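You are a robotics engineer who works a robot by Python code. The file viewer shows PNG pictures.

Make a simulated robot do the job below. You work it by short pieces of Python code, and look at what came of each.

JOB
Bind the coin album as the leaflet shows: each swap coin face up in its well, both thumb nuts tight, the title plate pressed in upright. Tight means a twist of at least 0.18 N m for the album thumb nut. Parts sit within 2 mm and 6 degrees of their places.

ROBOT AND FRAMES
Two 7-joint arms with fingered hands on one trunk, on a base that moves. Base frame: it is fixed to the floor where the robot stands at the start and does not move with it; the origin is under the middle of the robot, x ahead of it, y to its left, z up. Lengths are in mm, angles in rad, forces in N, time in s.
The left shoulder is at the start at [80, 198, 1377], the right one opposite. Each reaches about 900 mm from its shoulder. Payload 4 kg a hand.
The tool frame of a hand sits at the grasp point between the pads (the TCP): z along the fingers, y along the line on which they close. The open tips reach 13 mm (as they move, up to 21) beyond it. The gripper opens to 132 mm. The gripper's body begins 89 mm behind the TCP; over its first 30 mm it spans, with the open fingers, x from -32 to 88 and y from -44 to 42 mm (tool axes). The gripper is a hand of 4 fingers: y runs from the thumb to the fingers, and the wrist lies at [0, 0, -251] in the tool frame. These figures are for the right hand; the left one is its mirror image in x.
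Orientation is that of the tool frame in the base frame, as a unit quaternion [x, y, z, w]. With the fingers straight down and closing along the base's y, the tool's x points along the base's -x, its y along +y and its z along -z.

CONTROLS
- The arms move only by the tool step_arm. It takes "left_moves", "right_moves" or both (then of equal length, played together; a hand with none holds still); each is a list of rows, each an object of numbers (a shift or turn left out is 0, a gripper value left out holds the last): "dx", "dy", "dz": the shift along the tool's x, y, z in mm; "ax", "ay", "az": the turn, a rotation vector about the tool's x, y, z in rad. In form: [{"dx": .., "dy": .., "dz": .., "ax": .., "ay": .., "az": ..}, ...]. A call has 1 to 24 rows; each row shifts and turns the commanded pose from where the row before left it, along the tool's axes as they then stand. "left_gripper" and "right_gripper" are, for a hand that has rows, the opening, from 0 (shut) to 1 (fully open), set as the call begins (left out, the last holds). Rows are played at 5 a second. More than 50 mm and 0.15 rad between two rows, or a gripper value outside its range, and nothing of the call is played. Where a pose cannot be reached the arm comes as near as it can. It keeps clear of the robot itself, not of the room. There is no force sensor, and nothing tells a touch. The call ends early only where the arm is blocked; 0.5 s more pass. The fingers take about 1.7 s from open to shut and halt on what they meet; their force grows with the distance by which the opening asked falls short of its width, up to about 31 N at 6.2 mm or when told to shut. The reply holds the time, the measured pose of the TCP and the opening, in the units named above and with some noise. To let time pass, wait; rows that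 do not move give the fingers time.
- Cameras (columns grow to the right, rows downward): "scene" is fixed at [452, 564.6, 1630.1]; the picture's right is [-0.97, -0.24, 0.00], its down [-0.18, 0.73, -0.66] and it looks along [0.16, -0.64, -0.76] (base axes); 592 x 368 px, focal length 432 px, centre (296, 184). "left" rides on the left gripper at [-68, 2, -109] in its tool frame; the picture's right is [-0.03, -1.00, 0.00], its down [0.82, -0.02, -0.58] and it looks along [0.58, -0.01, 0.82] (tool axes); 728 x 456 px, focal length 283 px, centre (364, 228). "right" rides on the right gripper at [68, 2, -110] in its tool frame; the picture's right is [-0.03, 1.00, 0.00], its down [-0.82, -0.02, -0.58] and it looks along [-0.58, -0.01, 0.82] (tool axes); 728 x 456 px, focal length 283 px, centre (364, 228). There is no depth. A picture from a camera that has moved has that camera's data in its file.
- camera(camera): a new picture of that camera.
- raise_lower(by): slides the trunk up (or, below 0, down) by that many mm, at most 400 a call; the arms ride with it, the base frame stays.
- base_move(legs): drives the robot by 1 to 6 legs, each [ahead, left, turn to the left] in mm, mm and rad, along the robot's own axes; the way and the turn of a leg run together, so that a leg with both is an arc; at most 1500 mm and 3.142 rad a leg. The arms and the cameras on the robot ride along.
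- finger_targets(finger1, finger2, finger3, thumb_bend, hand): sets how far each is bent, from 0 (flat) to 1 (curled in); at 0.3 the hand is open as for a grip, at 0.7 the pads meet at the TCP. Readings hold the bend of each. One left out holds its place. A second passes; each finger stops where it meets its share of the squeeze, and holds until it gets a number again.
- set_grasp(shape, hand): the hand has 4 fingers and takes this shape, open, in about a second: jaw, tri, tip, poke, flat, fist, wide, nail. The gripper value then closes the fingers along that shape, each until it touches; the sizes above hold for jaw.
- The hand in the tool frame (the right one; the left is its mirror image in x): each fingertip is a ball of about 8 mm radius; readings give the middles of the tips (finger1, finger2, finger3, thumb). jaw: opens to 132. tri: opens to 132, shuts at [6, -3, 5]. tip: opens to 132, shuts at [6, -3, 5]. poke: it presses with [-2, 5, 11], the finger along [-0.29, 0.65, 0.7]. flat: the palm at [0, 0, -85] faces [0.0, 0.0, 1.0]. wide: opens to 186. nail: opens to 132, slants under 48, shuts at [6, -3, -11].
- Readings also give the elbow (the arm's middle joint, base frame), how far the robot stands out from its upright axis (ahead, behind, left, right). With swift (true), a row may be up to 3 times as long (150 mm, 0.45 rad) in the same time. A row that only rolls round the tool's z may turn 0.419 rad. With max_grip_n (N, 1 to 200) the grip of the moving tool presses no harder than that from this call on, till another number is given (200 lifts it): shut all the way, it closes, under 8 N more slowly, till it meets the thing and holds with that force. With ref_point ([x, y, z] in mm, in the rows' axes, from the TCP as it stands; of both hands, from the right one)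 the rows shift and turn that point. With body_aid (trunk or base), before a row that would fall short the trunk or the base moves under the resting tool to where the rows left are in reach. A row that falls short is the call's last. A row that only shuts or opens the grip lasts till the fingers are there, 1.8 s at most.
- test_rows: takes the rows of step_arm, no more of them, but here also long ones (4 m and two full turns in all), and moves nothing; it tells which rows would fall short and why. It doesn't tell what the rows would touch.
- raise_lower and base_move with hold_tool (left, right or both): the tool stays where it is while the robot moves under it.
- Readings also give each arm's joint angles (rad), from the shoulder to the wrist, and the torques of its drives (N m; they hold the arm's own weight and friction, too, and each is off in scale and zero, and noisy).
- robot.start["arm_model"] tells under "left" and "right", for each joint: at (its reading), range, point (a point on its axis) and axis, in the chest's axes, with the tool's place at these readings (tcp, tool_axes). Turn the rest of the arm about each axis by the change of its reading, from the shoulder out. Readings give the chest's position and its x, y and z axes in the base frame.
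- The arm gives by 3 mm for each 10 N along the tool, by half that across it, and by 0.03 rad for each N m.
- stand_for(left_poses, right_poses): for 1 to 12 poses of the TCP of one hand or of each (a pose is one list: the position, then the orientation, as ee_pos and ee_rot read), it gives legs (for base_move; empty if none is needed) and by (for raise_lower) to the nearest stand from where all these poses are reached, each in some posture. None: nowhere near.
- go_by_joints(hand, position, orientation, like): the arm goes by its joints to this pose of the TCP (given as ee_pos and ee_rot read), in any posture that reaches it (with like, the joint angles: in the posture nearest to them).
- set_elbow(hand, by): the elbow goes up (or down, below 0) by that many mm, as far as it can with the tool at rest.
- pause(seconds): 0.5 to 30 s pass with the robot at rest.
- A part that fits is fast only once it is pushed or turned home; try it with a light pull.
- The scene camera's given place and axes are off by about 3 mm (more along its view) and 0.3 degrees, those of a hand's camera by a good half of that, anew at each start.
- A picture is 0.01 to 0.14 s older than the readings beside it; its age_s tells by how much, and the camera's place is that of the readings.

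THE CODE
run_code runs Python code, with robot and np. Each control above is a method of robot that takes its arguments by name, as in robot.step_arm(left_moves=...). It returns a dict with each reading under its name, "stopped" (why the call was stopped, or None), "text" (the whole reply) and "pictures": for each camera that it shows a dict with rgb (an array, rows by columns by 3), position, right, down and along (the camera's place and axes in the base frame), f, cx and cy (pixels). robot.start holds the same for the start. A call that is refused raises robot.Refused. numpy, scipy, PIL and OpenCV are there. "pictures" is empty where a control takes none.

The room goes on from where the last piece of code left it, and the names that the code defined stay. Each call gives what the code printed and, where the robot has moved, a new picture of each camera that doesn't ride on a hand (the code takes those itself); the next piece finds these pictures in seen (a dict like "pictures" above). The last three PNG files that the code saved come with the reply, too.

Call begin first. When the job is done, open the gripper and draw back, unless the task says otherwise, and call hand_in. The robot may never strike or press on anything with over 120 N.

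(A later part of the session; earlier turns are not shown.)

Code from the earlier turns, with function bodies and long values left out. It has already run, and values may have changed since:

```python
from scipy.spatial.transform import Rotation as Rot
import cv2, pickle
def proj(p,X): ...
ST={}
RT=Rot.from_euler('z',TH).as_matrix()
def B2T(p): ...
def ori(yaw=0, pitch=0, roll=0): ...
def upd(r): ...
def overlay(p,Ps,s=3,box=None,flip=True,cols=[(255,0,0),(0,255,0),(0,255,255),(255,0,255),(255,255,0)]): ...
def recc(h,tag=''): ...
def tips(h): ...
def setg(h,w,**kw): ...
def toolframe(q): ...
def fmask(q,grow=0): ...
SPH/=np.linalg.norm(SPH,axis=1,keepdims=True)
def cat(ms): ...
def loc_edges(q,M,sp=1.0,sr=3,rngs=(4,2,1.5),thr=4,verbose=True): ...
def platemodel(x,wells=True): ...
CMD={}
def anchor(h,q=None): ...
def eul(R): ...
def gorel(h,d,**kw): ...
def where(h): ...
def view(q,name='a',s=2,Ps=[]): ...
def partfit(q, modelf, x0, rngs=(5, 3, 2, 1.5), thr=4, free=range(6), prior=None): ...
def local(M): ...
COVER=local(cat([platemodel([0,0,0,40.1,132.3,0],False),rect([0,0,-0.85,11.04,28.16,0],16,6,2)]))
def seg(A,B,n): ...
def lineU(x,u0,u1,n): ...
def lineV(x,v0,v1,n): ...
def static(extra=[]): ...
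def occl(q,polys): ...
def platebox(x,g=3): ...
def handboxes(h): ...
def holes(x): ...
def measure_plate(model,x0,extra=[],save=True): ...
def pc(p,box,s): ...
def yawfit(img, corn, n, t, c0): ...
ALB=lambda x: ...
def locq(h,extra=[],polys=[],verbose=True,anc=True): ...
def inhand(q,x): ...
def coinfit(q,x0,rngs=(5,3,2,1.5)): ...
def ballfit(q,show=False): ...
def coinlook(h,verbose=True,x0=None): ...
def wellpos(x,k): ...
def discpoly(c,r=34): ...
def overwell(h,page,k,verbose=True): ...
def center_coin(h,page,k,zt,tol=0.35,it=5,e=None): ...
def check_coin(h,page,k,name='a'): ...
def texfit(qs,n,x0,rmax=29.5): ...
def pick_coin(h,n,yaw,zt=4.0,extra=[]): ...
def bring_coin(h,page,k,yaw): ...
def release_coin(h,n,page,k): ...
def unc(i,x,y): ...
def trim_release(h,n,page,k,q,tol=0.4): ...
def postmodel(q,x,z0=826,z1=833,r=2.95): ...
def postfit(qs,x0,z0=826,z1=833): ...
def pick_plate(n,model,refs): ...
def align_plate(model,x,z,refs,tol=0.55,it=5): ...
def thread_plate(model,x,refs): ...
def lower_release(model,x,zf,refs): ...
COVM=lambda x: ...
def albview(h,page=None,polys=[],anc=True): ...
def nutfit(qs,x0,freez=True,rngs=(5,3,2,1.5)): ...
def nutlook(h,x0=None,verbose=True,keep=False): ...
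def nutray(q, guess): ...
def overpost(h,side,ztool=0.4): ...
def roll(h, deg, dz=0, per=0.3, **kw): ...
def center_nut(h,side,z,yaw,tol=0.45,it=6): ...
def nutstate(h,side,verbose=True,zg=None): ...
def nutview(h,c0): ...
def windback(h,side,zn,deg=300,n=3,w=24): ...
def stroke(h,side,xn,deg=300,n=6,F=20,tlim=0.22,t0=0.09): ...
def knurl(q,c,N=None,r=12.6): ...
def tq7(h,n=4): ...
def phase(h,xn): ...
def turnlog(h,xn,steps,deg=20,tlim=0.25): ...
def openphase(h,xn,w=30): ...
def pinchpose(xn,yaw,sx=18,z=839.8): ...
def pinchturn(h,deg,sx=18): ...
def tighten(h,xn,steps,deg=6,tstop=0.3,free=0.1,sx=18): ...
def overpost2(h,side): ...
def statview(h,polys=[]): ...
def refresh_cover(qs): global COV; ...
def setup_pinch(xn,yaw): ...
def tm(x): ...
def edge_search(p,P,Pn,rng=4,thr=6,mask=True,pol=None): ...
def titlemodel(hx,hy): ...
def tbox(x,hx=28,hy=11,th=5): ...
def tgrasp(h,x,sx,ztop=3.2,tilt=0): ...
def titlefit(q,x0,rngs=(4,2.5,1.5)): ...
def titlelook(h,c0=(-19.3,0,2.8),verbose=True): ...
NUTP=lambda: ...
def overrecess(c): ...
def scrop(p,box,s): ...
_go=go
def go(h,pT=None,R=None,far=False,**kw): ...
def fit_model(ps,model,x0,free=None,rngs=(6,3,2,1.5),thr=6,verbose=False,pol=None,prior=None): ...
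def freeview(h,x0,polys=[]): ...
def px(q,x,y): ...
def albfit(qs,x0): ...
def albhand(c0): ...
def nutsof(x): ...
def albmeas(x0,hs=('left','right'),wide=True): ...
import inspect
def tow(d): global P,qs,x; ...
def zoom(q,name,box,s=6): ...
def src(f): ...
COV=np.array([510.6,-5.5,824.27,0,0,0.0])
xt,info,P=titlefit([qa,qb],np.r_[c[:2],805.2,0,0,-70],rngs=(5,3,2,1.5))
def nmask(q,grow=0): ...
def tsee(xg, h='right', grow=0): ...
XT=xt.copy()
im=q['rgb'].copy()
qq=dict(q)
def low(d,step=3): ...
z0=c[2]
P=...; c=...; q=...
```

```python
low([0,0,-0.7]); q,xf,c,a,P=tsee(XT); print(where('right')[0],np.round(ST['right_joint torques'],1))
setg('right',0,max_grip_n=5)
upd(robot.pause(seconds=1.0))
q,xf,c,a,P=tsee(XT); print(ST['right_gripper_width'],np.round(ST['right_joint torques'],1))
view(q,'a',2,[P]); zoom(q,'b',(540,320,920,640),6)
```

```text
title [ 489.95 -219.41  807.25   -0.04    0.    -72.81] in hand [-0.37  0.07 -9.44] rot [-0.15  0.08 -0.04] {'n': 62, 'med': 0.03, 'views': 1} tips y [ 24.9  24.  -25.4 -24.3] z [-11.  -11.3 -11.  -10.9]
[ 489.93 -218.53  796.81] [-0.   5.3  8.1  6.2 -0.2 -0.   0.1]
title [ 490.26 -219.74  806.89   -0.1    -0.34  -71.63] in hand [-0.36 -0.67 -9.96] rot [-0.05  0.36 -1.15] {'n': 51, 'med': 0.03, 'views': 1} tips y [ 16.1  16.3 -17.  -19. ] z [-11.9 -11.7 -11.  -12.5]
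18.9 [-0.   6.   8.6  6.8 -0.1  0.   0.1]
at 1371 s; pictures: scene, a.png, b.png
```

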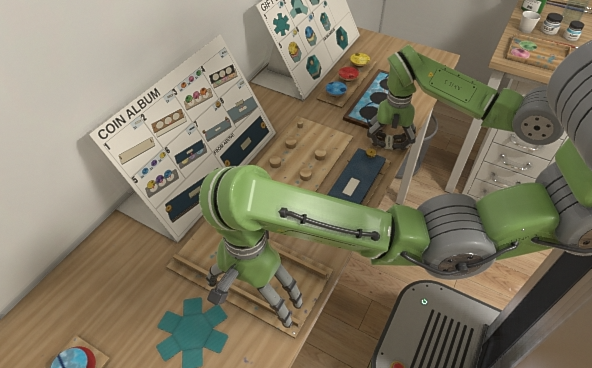

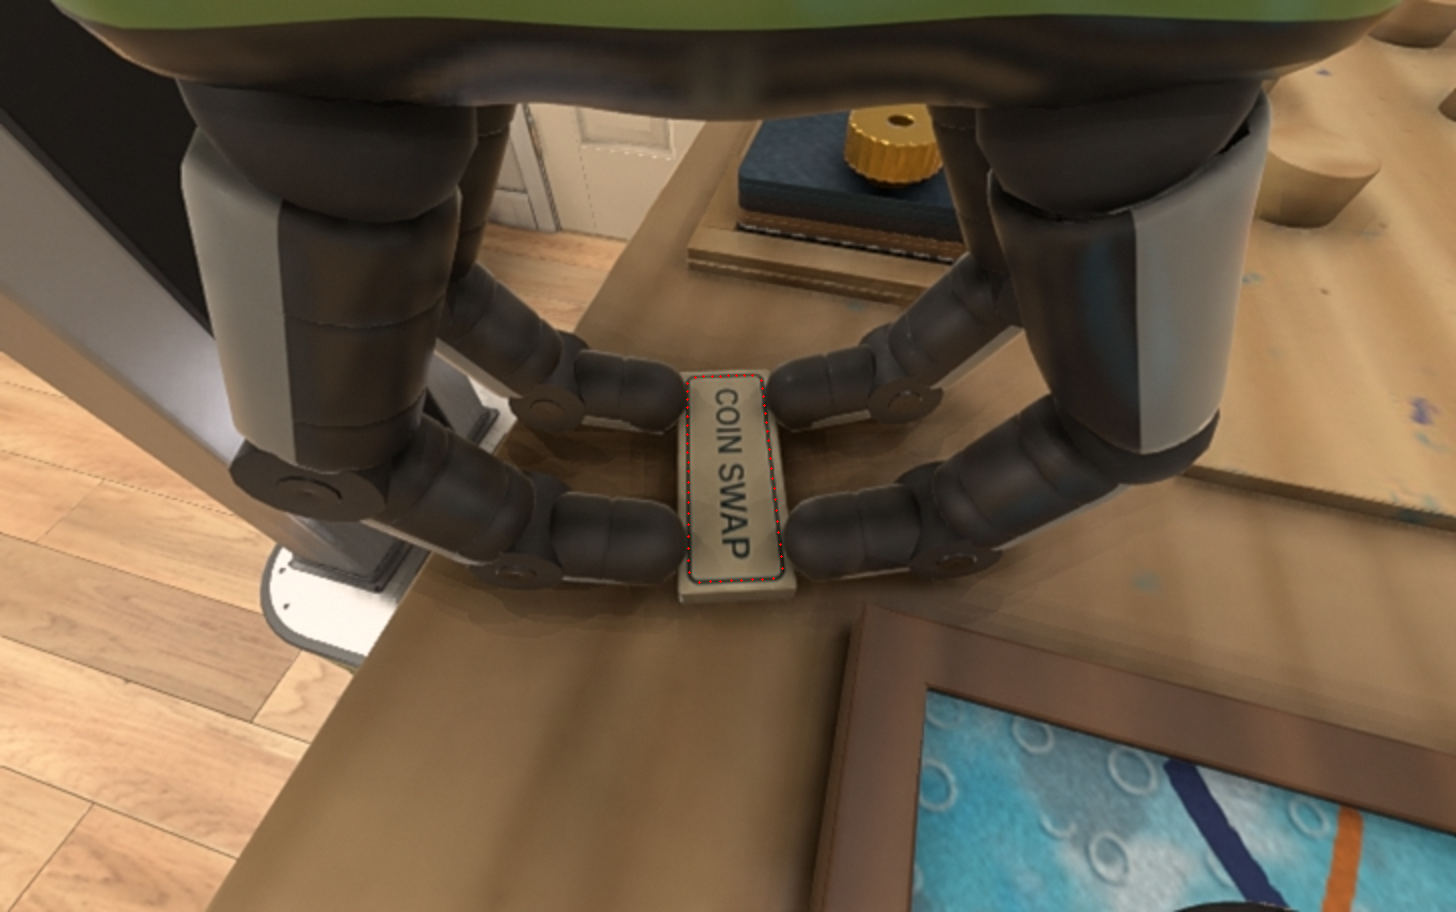

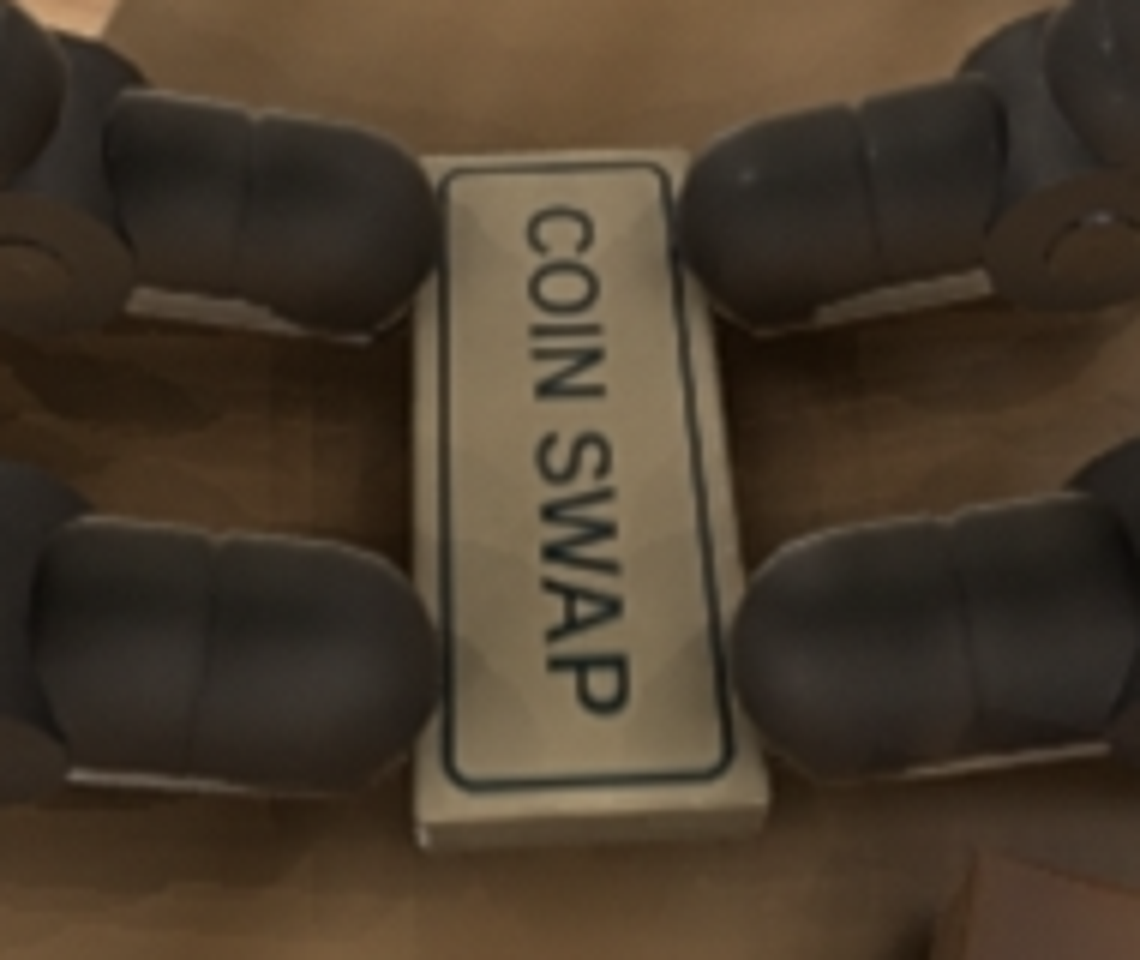

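```python
def tguess(c,a):
    p,R=CMD['right'];Rm=Rot.from_rotvec(np.radians(a)).as_matrix()@np.diag([1,-1,-1.0])
    return np.r_[B2T(p+R.apply(c)),Rot.from_matrix(RT.T@R.as_matrix()@Rm).as_euler('xyz',degrees=True)]
low([0,0,4],2)
q,xf,c1,a1,P=tsee(tguess(c,a))
upd(robot.pause(seconds=2.0))
q,xf,c1,a1,P=tsee(tguess(c1,a1))
zoom(q,'b',(540,320,920,640),6)
```

```text
title [ 490.44 -219.    809.92   -0.82   -0.69  -71.6 ] in hand [-0.32 -0.71 -9.79] rot [-0.75  0.72 -1.23] {'n': 48, 'med': 0.03, 'views': 1} tips y [ 14.4  16.3 -17.  -19. ] z [-12.  -11.7 -11.  -12.5]
title [ 490.45 -219.01  809.95   -0.94   -0.73  -71.58] in hand [-0.31 -0.72 -9.82] rot [-0.87  0.76 -1.25] {'n': 48, 'med': 0.03, 'views': 1} tips y [ 14.4  16.3 -17.  -19. ] z [-12.  -11.7 -11.  -12.5]
at 1375 s; pictures: scene, b.png
```

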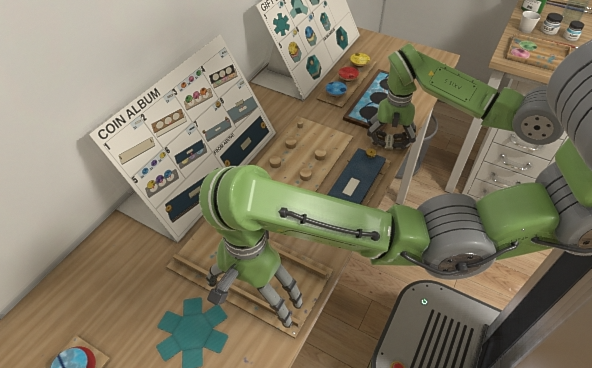

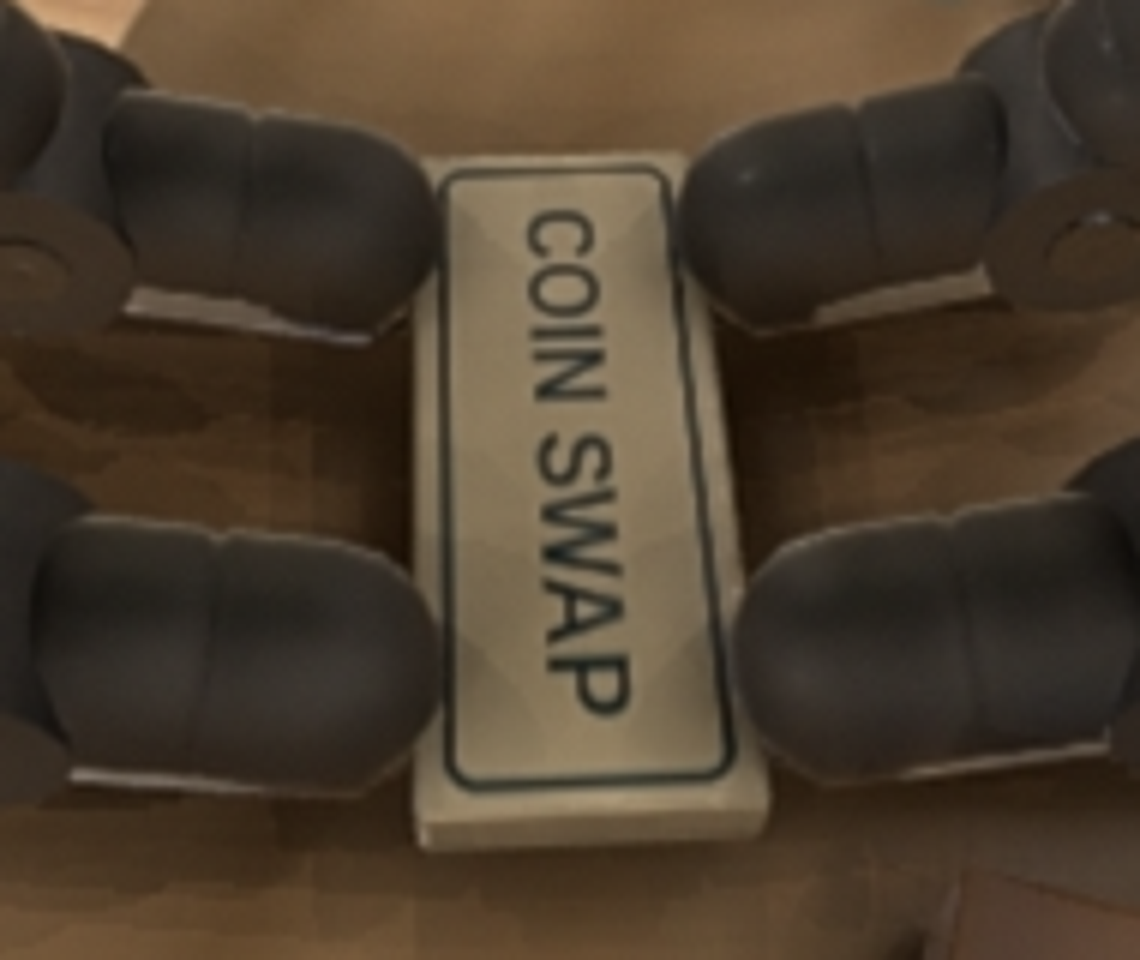

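```python
c,a=c1,a1
p=where('right')[0]; go('right',[p[0],p[1],860],CMD['right'][1],step=8)
q,xf,c1,a1,P=tsee(tguess(c,a)); assert np.abs(c1-c).max()<1.5
c,a=c1,a1
go('right',[510.8,-5.3,860],ori(90-1.25),step=15,astep=0.05)
q,xf,c1,a1,P=tsee(tguess(c,a)); assert np.abs(c1-c).max()<1.5
c,a=c1,a1
view(q,'a',2,[P,COVM(COV)[0]])
```

```text
title [ 491.72 -218.22  867.94   -7.36   -0.17  -71.36] in hand [-0.46 -1.09 -7.96] rot [-7.22  0.33 -1.46] {'n': 47, 'med': 0.03, 'views': 1} tips y [ 14.8  16.3 -17.  -18.6] z [-11.4 -11.7 -11.  -10.8]
Traceback (most recent call last):
  File "code138", line 3, in <module>
    q,xf,c1,a1,P=tsee(tguess(c,a)); assert np.abs(c1-c).max()<1.5
                                           ^^^^^^^^^^^^^^^^^^^^^^
AssertionError
at 1377 s; pictures: scene
```

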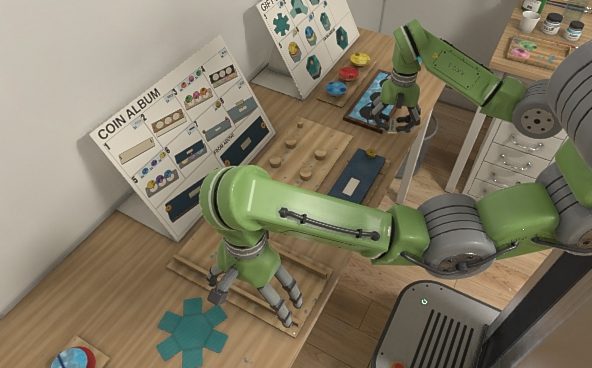

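```python
c,a=c1,a1
q,xf,c1,a1,P=tsee(tguess(c,a))
zoom(q,'b',(540,320,920,640),6)
print(ST['clock'])
```

```text
title [ 491.74 -218.23  867.93   -7.42   -0.18  -71.35] in hand [-0.45 -1.08 -7.96] rot [-7.29  0.34 -1.47] {'n': 47, 'med': 0.02, 'views': 1} tips y [ 14.8  16.3 -17.  -18.6] z [-11.4 -11.7 -11.  -10.8]
1377.7
at 1378 s; pictures: scene, b.png
```

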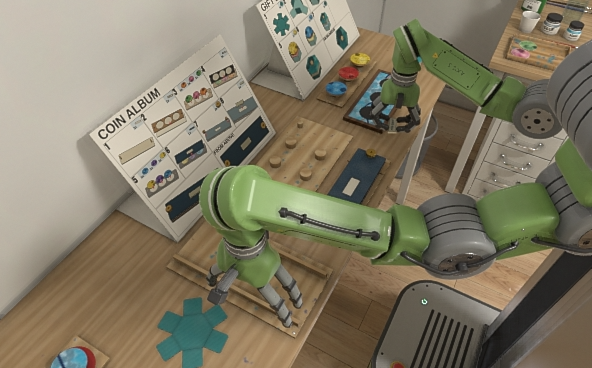

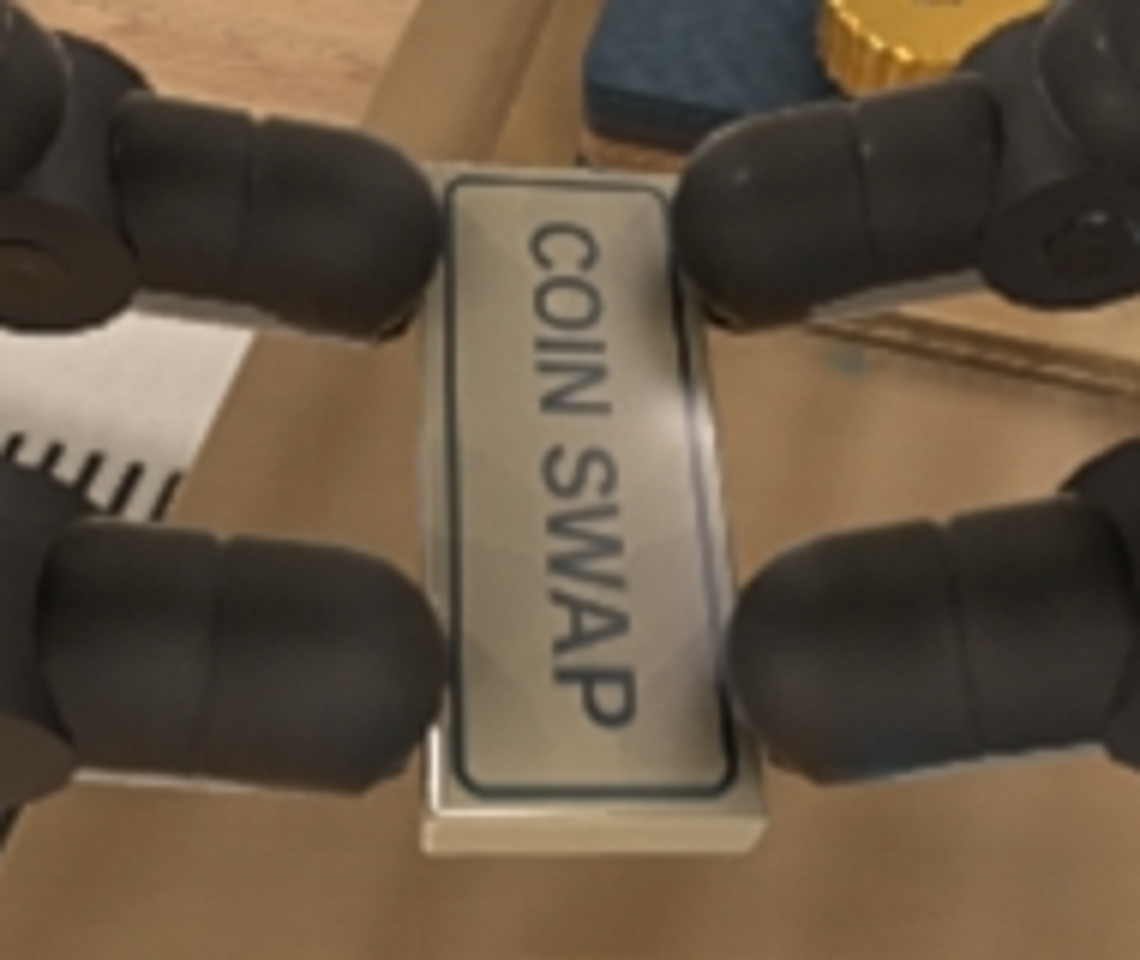

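```python
c,a=c1,a1
p=where('right')[0]; go('right',[p[0],p[1],843],CMD['right'][1],step=4)
q,xf,c1,a1,P=tsee(tguess(c,a))
if np.abs(c1-c).max()<0.5:
    upd(robot.pause(seconds=1.5))
    q,xf,c1,a1,P=tsee(tguess(c1,a1))
zoom(q,'b',(540,320,920,640),6)
```

```text
title [ 491.88 -218.42  850.13   -7.36   -0.16  -71.3 ] in hand [-0.43 -1.09 -7.96] rot [-7.39  0.31 -1.44] {'n': 47, 'med': 0.03, 'views': 1} tips y [ 14.8  16.3 -17.  -18.6] z [-11.4 -11.7 -11.  -10.8]
title [ 492.1  -218.36  850.18   -8.36    0.26  -71.45] in hand [-0.42 -1.33 -8.01] rot [-8.4  -0.11 -1.31] {'n': 50, 'med': 0.04, 'views': 1} tips y [ 14.9  16.3 -17.  -18.6] z [-10.8 -11.7 -11.  -10.8]
at 1381 s; pictures: scene, b.png
```

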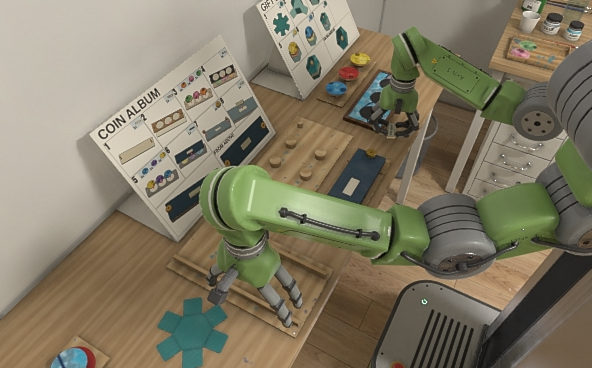

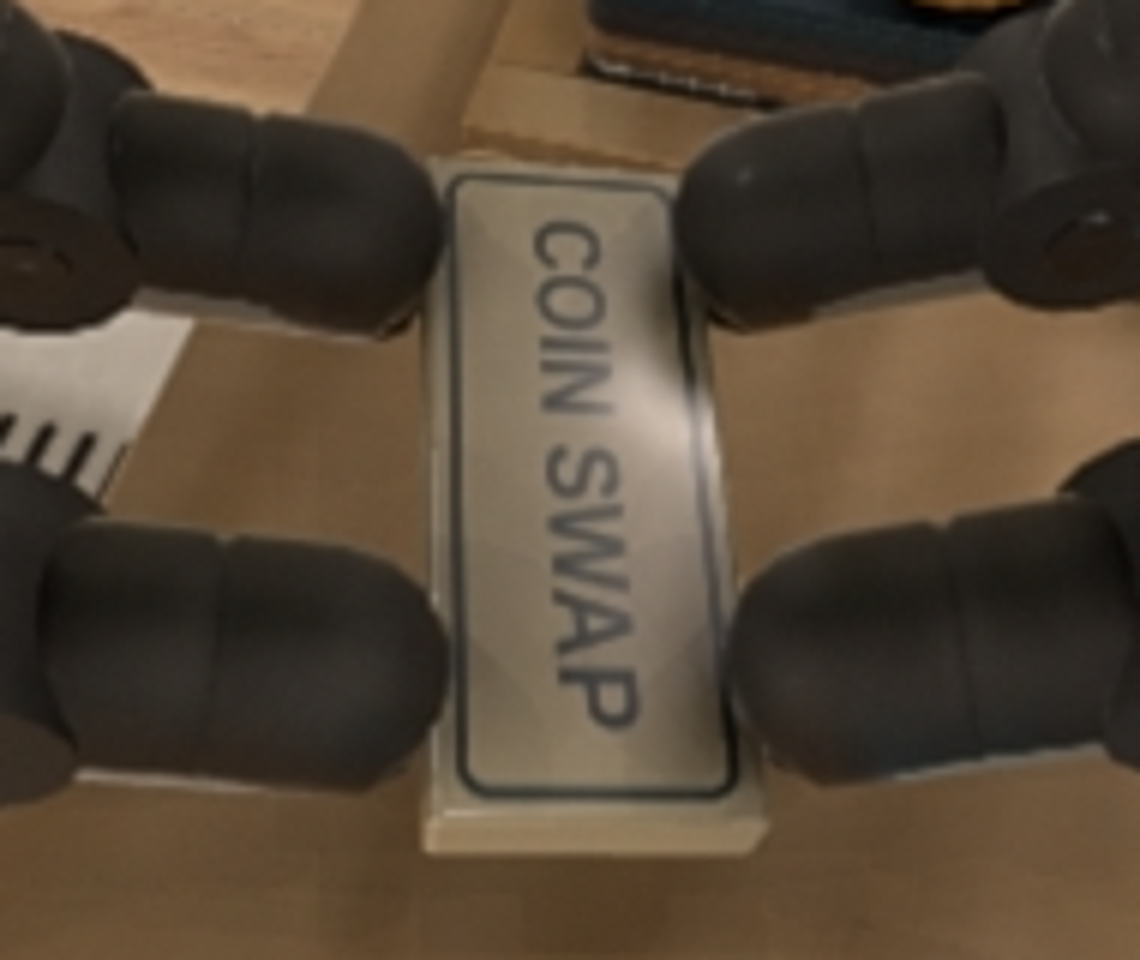

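```python
c,a=c1,a1
go('right',[510.8,-5.3,846],ori(90-1.3),step=12,astep=0.05,far=True)
q,xf,c1,a1,P=tsee(tguess(c,a))
view(q,'a',2,[P,COVM(COV)[0]])
```

```text
title [511.26  -4.62 851.7   -8.7    0.59 -90.09] in hand [-0.58 -1.32 -7.7 ] rot [-8.67 -0.25 -1.1 ] {'n': 49, 'med': 0.03, 'views': 1} tips y [ 14.9  16.3 -17.  -18.6] z [-10.8 -11.7 -11.  -10.8]
at 1387 s; pictures: scene, a.png
```

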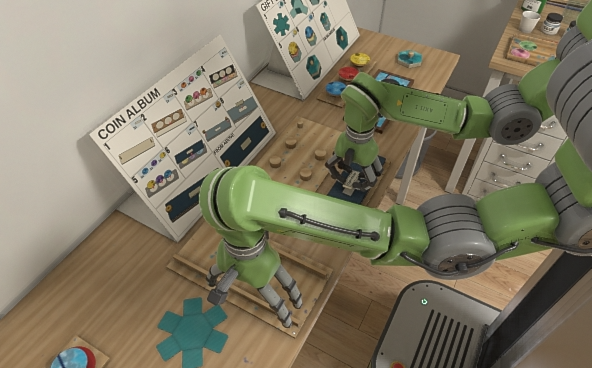

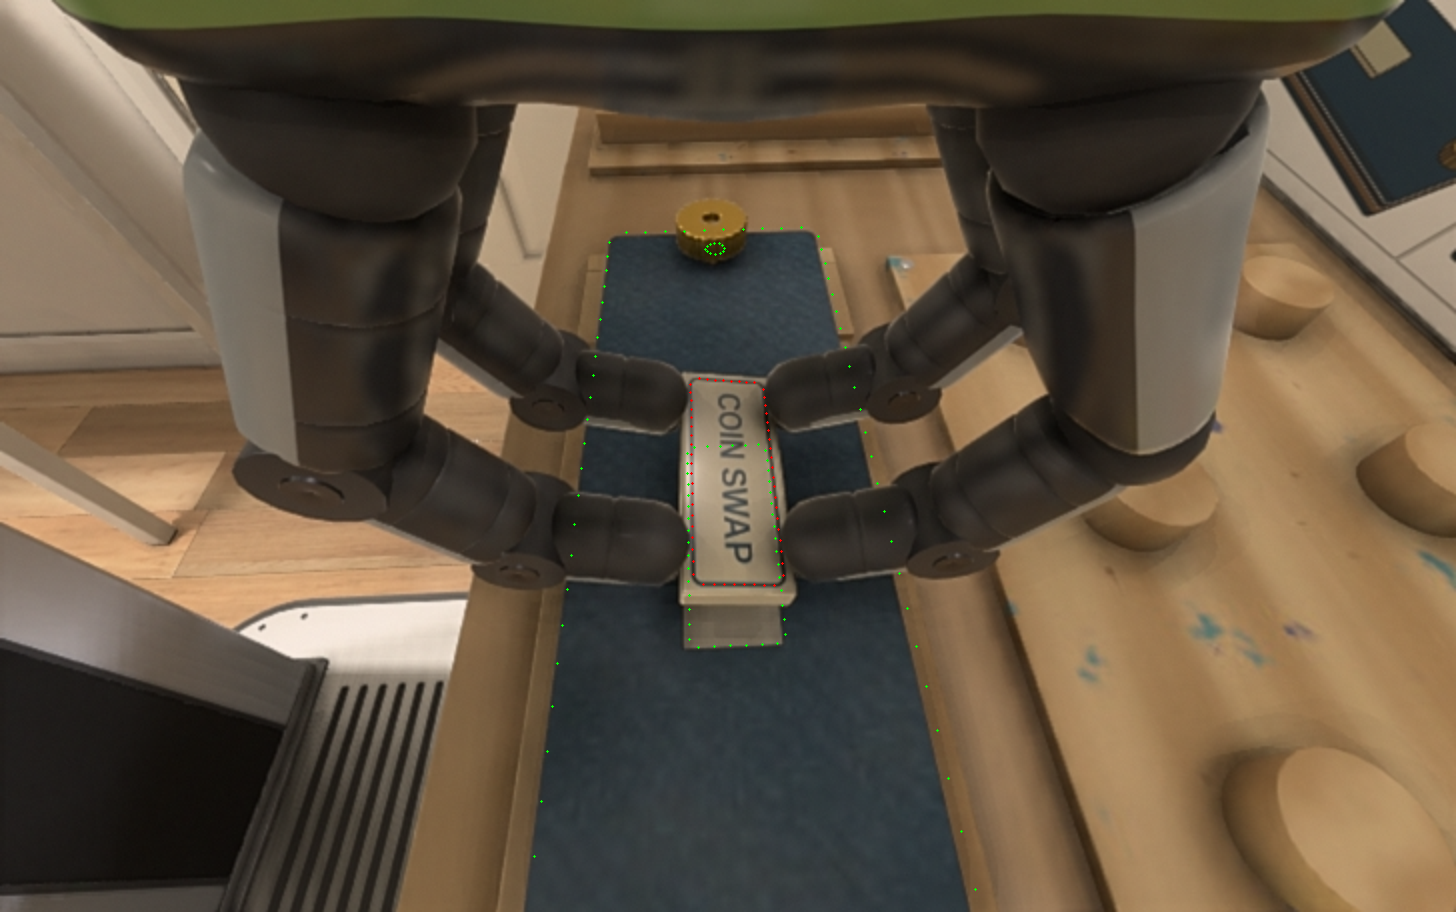

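```python
def rel(q,xf):
    c,Rh=inhand(q,xf)
    m=nmask(q,1.0)
    for Pp in [tbox(xf,29.5,12.5,6.5)[0]@RT.T]+NUTP():
        cv2.fillConvexPoly(m,cv2.convexHull(np.clip(proj(q,Pp),-3000,3000).astype(np.int32)),0)
    q2=dict(q);q2['mask']=m
    q2=loc_edges(q2,static([COVM(COV)]),sp=1.2,sr=2.0,rngs=(5,3,2,1.5),verbose=True)
    pt,Rt=toolframe(q2)
    xw=np.r_[B2T(pt+Rt@c),Rot.from_matrix(RT.T@Rt@Rh).as_euler('xyz',degrees=True)]
    R=Rot.from_euler('xyz',xw[3:],degrees=True).as_matrix()
    bot=xw[:3]+R@[0,0,-5.2]
    print('tool',B2T(pt),eul(Rot.from_matrix(Rt)),'top',xw,'bottom-recess',bot-COV[:3],'yaw',xw[5]+90-COV[5])
    return q2,xw,bot
q2,xw,bot=rel(q,xf)
view(q2,'a',2,[tbox(xw)[1]@RT.T,COVM(COV)[0]])
im=overlay(q2,[COVM(COV)[0]],8); print(im.size); im.crop((600*4,540*4,860*4,690*4)).save('b.png')
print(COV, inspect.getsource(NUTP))
```

```text
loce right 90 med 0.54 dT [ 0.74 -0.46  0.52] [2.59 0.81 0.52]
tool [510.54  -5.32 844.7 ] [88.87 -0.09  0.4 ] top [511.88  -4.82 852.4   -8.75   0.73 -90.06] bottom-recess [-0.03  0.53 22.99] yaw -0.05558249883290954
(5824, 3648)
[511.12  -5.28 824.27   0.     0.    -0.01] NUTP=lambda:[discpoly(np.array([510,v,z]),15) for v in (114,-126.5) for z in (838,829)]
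at 1387 s; pictures: a.png, b.png
```

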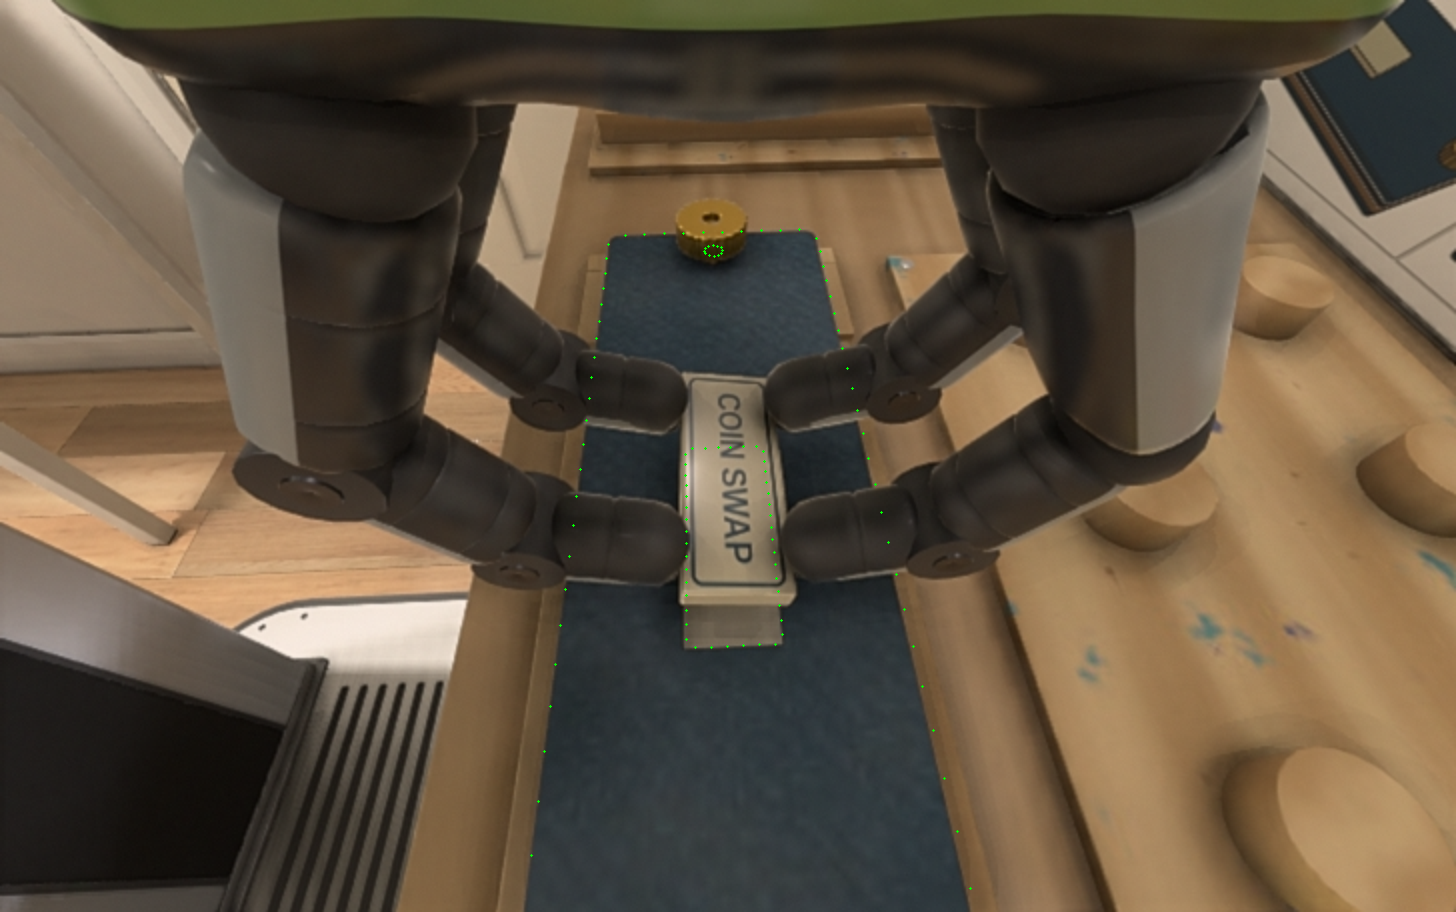

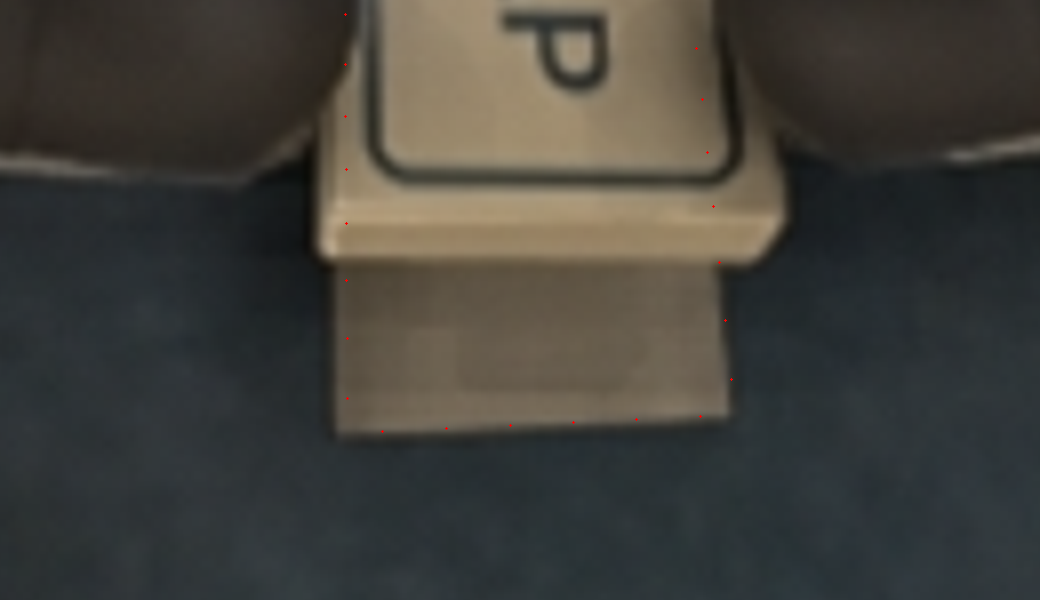

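```python
def rel2(q,xf):
    q2,xw,bot=rel(q,xf)
    xc,info,Pc=partfit(q2,COVER,COV,free=[0,1,2,5],rngs=(3,2,1.5),prior=[1,1,0.5,0.3,0.3,0.5])
    assert np.abs(xc-COV)[:3].max()<2,xc
    e=np.r_[bot-xc[:3],xw[5]+90-xc[5]]
    print('cover',xc,info,'ERR',e)
    return q2,e,Pc,xw
q2,e,Pc,xw=rel2(q,xf)
im=overlay(q2,[Pc],8); im.crop((600*4,540*4,860*4,690*4)).save('b.png')
assert np.abs(e[:2]).max()<2 and 18<e[2]<26
c,a=c1,a1
gorel('right',[-e[0],-e[1],-(e[2]-6)],step=5)
q,xf,c1,a1,P=tsee(tguess(c,a)); c,a=c1,a1
q2,e,Pc,xw=rel2(q,xf)
im=overlay(q2,[Pc,tbox(xw)[1]@RT.T],8); im.crop((580*4,340*4,880*4,660*4)).save('a.png')
```

```text
loce right 90 med 0.54 dT [ 0.74 -0.46  0.52] [2.59 0.81 0.52]
tool [510.54  -5.32 844.7 ] [88.87 -0.09  0.4 ] top [511.88  -4.82 852.4   -8.75   0.73 -90.06] bottom-recess [-0.03  0.53 22.99] yaw -0.05558249883290954
Traceback (most recent call last):
  File "code24", line 13, in partfit
    x,info=fit_model(qs,model,x0,free=free,rngs=rngs,thr=thr,prior=prior)
           ~~~~~~~~~^^^^^^^^^^^^^^^^^^^^^^^^^^^^^^^^^^^^^^^^^^^^^^^^^^^^^
  File "code98", line 12, in fit_model
    x,info=_fit_model(ps,model,x0,free,rngs,thr,verbose,pol,prior if prior is not None else [5.0]*n)
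           ~~~~~~~~~~^^^^^^^^^^^^^^^^^^^^^^^^^^^^^^^^^^^^^^^^^^^^^^^^^^^^^^^^^^^^^^^^^^^^^^^^^^^^^^^
  File "code16", line 37, in fit_model
    s=least_squares(fun,x[free],loss='cauchy',f_scale=max(0.35,rng/6));x[free]=s.x
  File "code16", line 34, in fun
    if prior is not None: r=np.r_[r,(y-np.array(x0,float)[free])/np.array(prior)*0.3]
                                    ~~~~~~~~~~~~~~~~~~~~~~~~~~~~^~~~~~~~~~~~~~~~
ValueError: operands could not be broadcast together with shapes (4,) (6,)
at 1387 s; pictures: none, as the robot has not moved
```

```python
def rel2(q,xf):
    q2,xw,bot=rel(q,xf)
    xc,info,Pc=partfit(q2,COVER,COV,free=[0,1,2,5],rngs=(3,2,1.5),prior=[1,1,0.5,0.5])
    assert np.abs(xc-COV)[:3].max()<2,xc
    e=np.r_[bot-xc[:3],xw[5]+90-xc[5]]
    print('cover',xc,info,'ERR',e)
    return q2,e,Pc,xw
q2,e,Pc,xw=rel2(q,xf)
im=overlay(q2,[Pc],8); im.crop((600*4,540*4,860*4,690*4)).save('b.png')
assert np.abs(e[:2]).max()<2 and 18<e[2]<26
c,a=c1,a1
gorel('right',[-e[0],-e[1],-(e[2]-6)],step=5)
q,xf,c1,a1,P=tsee(tguess(c,a)); c,a=c1,a1
q2,e,Pc,xw=rel2(q,xf)
im=overlay(q2,[Pc,tbox(xw)[1]@RT.T],8); im.crop((580*4,340*4,880*4,660*4)).save('a.png')
```

```text
loce right 90 med 0.54 dT [ 0.74 -0.46  0.52] [2.59 0.81 0.52]
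tool [510.54  -5.32 844.7 ] [88.87 -0.09  0.4 ] top [511.88  -4.82 852.4   -8.75   0.73 -90.06] bottom-recess [-0.03  0.53 22.99] yaw -0.05558249883290954
cover [510.7   -5.13 823.45   0.     0.    -0.12] {'n': 49, 'med': 0.14, 'views': 1} ERR [ 0.39  0.38 23.81  0.06]
title [511.56  -5.46 836.47  -8.64   0.57 -90.14] in hand [-0.58 -1.31 -7.69] rot [-8.69 -0.26 -1.08] {'n': 50, 'med': 0.04, 'views': 1} tips y [ 14.9  16.3 -17.  -18.6] z [-10.8 -11.7 -11.  -10.8]
loce right 78 med 0.44 dT [ 1.18  0.25 -1.38] [2.5  3.24 1.62]
tool [510.97  -5.45 827.57] [88.89 -0.14  0.37] top [512.31  -4.94 835.25  -8.83   0.72 -90.05] bottom-recess [0.39 0.41 5.85] yaw -0.0453245645116641
cover [510.66  -5.04 823.37   0.     0.    -0.1 ] {'n': 48, 'med': 0.13, 'views': 1} ERR [0.85 0.16 6.75 0.05]
at 1388 s; pictures: scene, b.png, a.png
```

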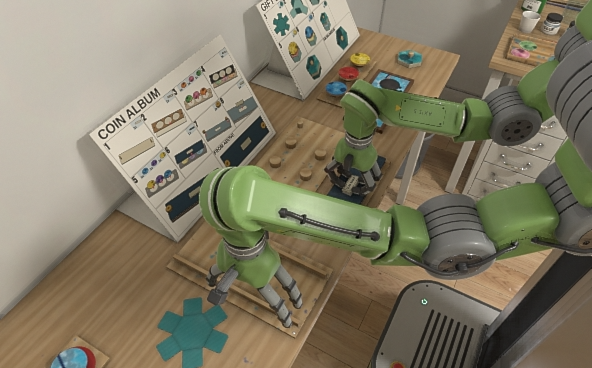

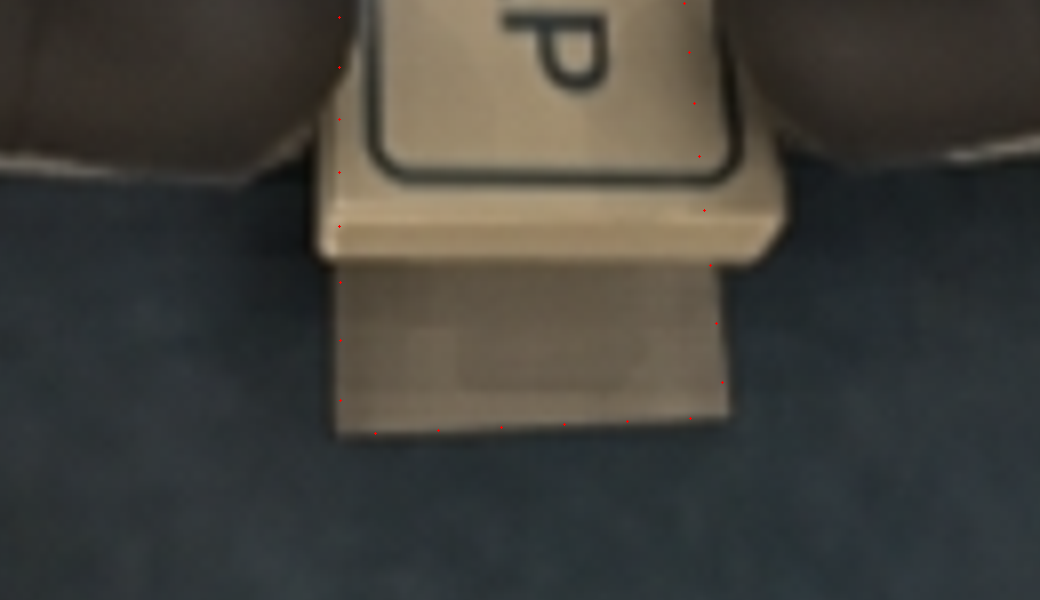

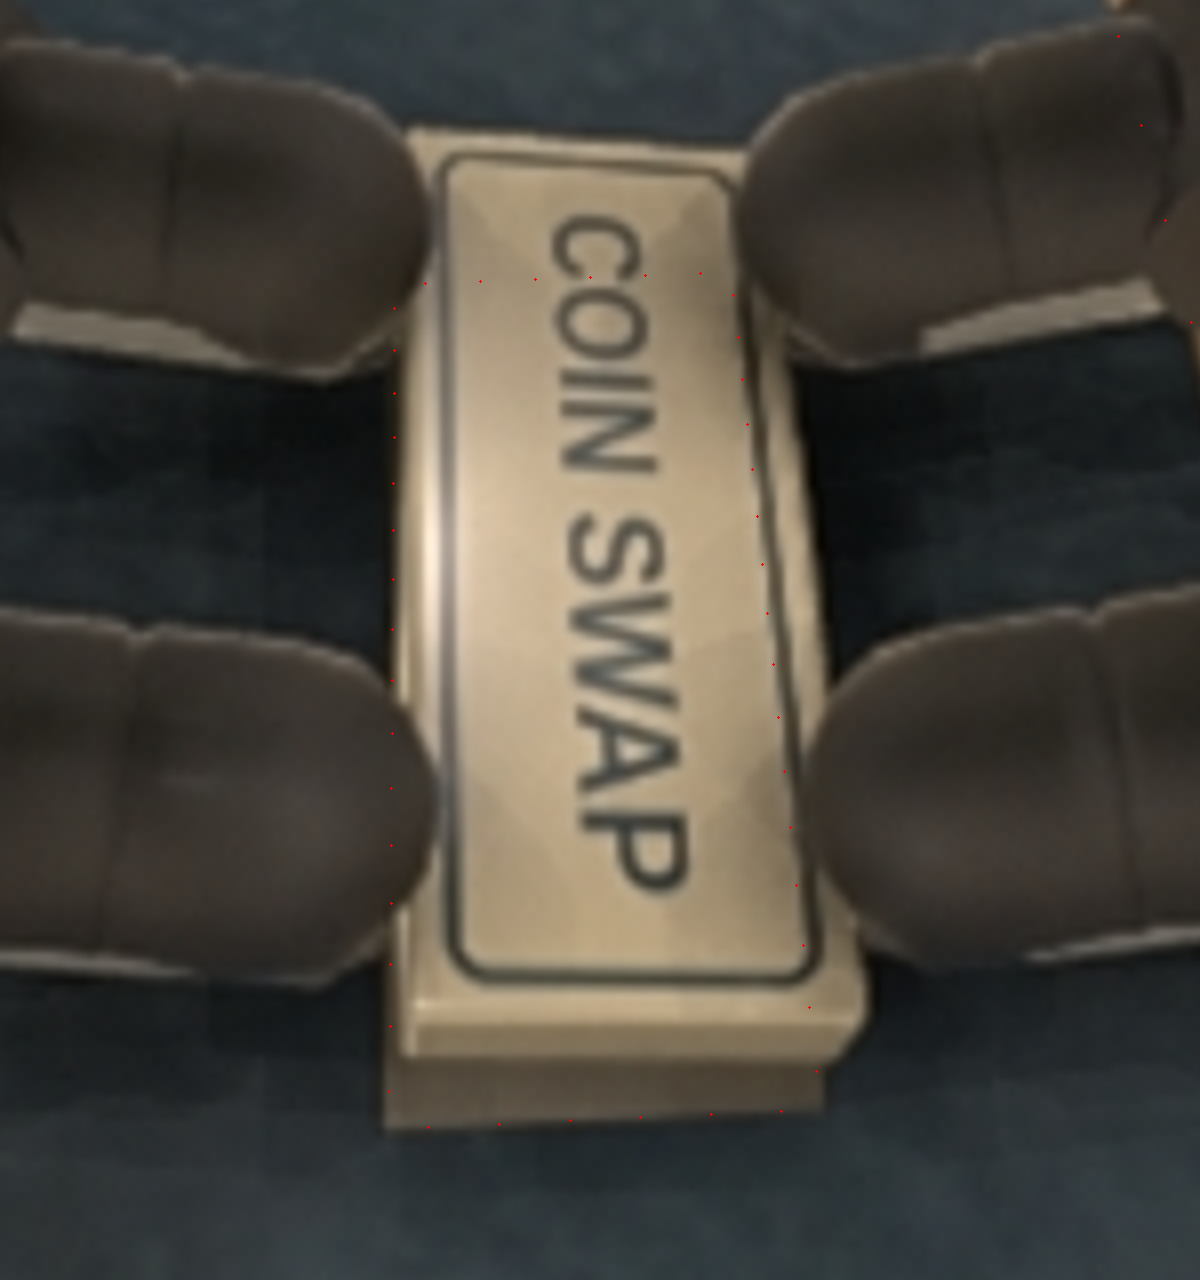

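```python
for it in range(3):
    assert np.abs(e[:2]).max()<2 and 1<e[2]<9
    d=np.array([-(e[0]+0.05),-e[1],-(e[2]-3.4)])
    if np.abs(d[:2]).max()<0.25 and abs(d[2])<0.7: break
    gorel('right',d*0.9,step=3)
    q,xf,c1,a1,P=tsee(tguess(c,a)); c,a=c1,a1
    q2,e,Pc,xw=rel2(q,xf)
im=overlay(q2,[Pc],8); im.crop((580*4,340*4,880*4,660*4)).save('a.png')
```

```text
title [509.97  -6.29 832.12  -8.7    0.56 -90.  ] in hand [-0.57 -1.3  -7.7 ] rot [-8.7  -0.22 -1.09] {'n': 51, 'med': 0.04, 'views': 1} tips y [ 14.9  16.3 -17.  -18.6] z [-10.8 -11.7 -11.  -10.8]
loce right 74 med 0.34 dT [ 1.89  0.07 -0.6 ] [2.59 1.75 0.82]
tool [510.31  -6.44 823.99] [88.99 -0.11  0.41] top [511.63  -5.95 831.69  -8.8    0.71 -89.95] bottom-recess [-0.29 -0.61  2.28] yaw 0.057686716153521625
cover [510.63  -4.26 823.17   0.     0.    -0.01] {'n': 42, 'med': 0.1, 'views': 1} ERR [ 0.2  -1.63  3.38  0.06]
title [510.05  -5.87 832.84  -7.59   0.01 -90.14] in hand [-0.38 -1.02 -7.95] rot [-7.66  0.29 -0.98] {'n': 46, 'med': 0.02, 'views': 1} tips y [ 14.9  16.3 -17.  -18.6] z [-10.8 -11.7 -11.  -10.8]
loce right 75 med 0.52 dT [ 1.39  1.16 -1.07] [3.35 4.07 0.94]
tool [509.92  -4.67 824.03] [88.92 -0.16  0.42] top [510.96  -4.37 831.98  -7.82   0.2  -90.09] bottom-recess [-0.87  0.93  2.56] yaw -0.08019125118584212
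cover [510.7   -5.13 823.47   0.     0.    -0.1 ] {'n': 47, 'med': 0.14, 'views': 1} ERR [-0.45  0.78  3.36  0.02]
title [510.22  -4.36 832.6   -7.58  -0.13 -90.16] in hand [-0.37 -1.01 -7.96] rot [-7.61  0.3  -0.96] {'n': 46, 'med': 0.02, 'views': 1} tips y [ 14.9  16.3 -17.  -18.6] z [-10.8 -11.7 -11.  -10.8]
loce right 73 med 0.41 dT [ 1.93 -1.1  -0.87] [4.47 3.37 1.59]
tool [510.66  -5.29 824.07] [88.95 -0.17  0.37] top [511.7   -5.   832.03  -7.78   0.13 -90.07] bottom-recess [-0.13  0.3   2.6 ] yaw -0.06472764946316999
cover [510.69  -4.43 823.31   0.     0.    -0.05] {'n': 41, 'med': 0.07, 'views': 1} ERR [ 0.3  -0.55  3.56 -0.02]
at 1392 s; pictures: scene, a.png
```

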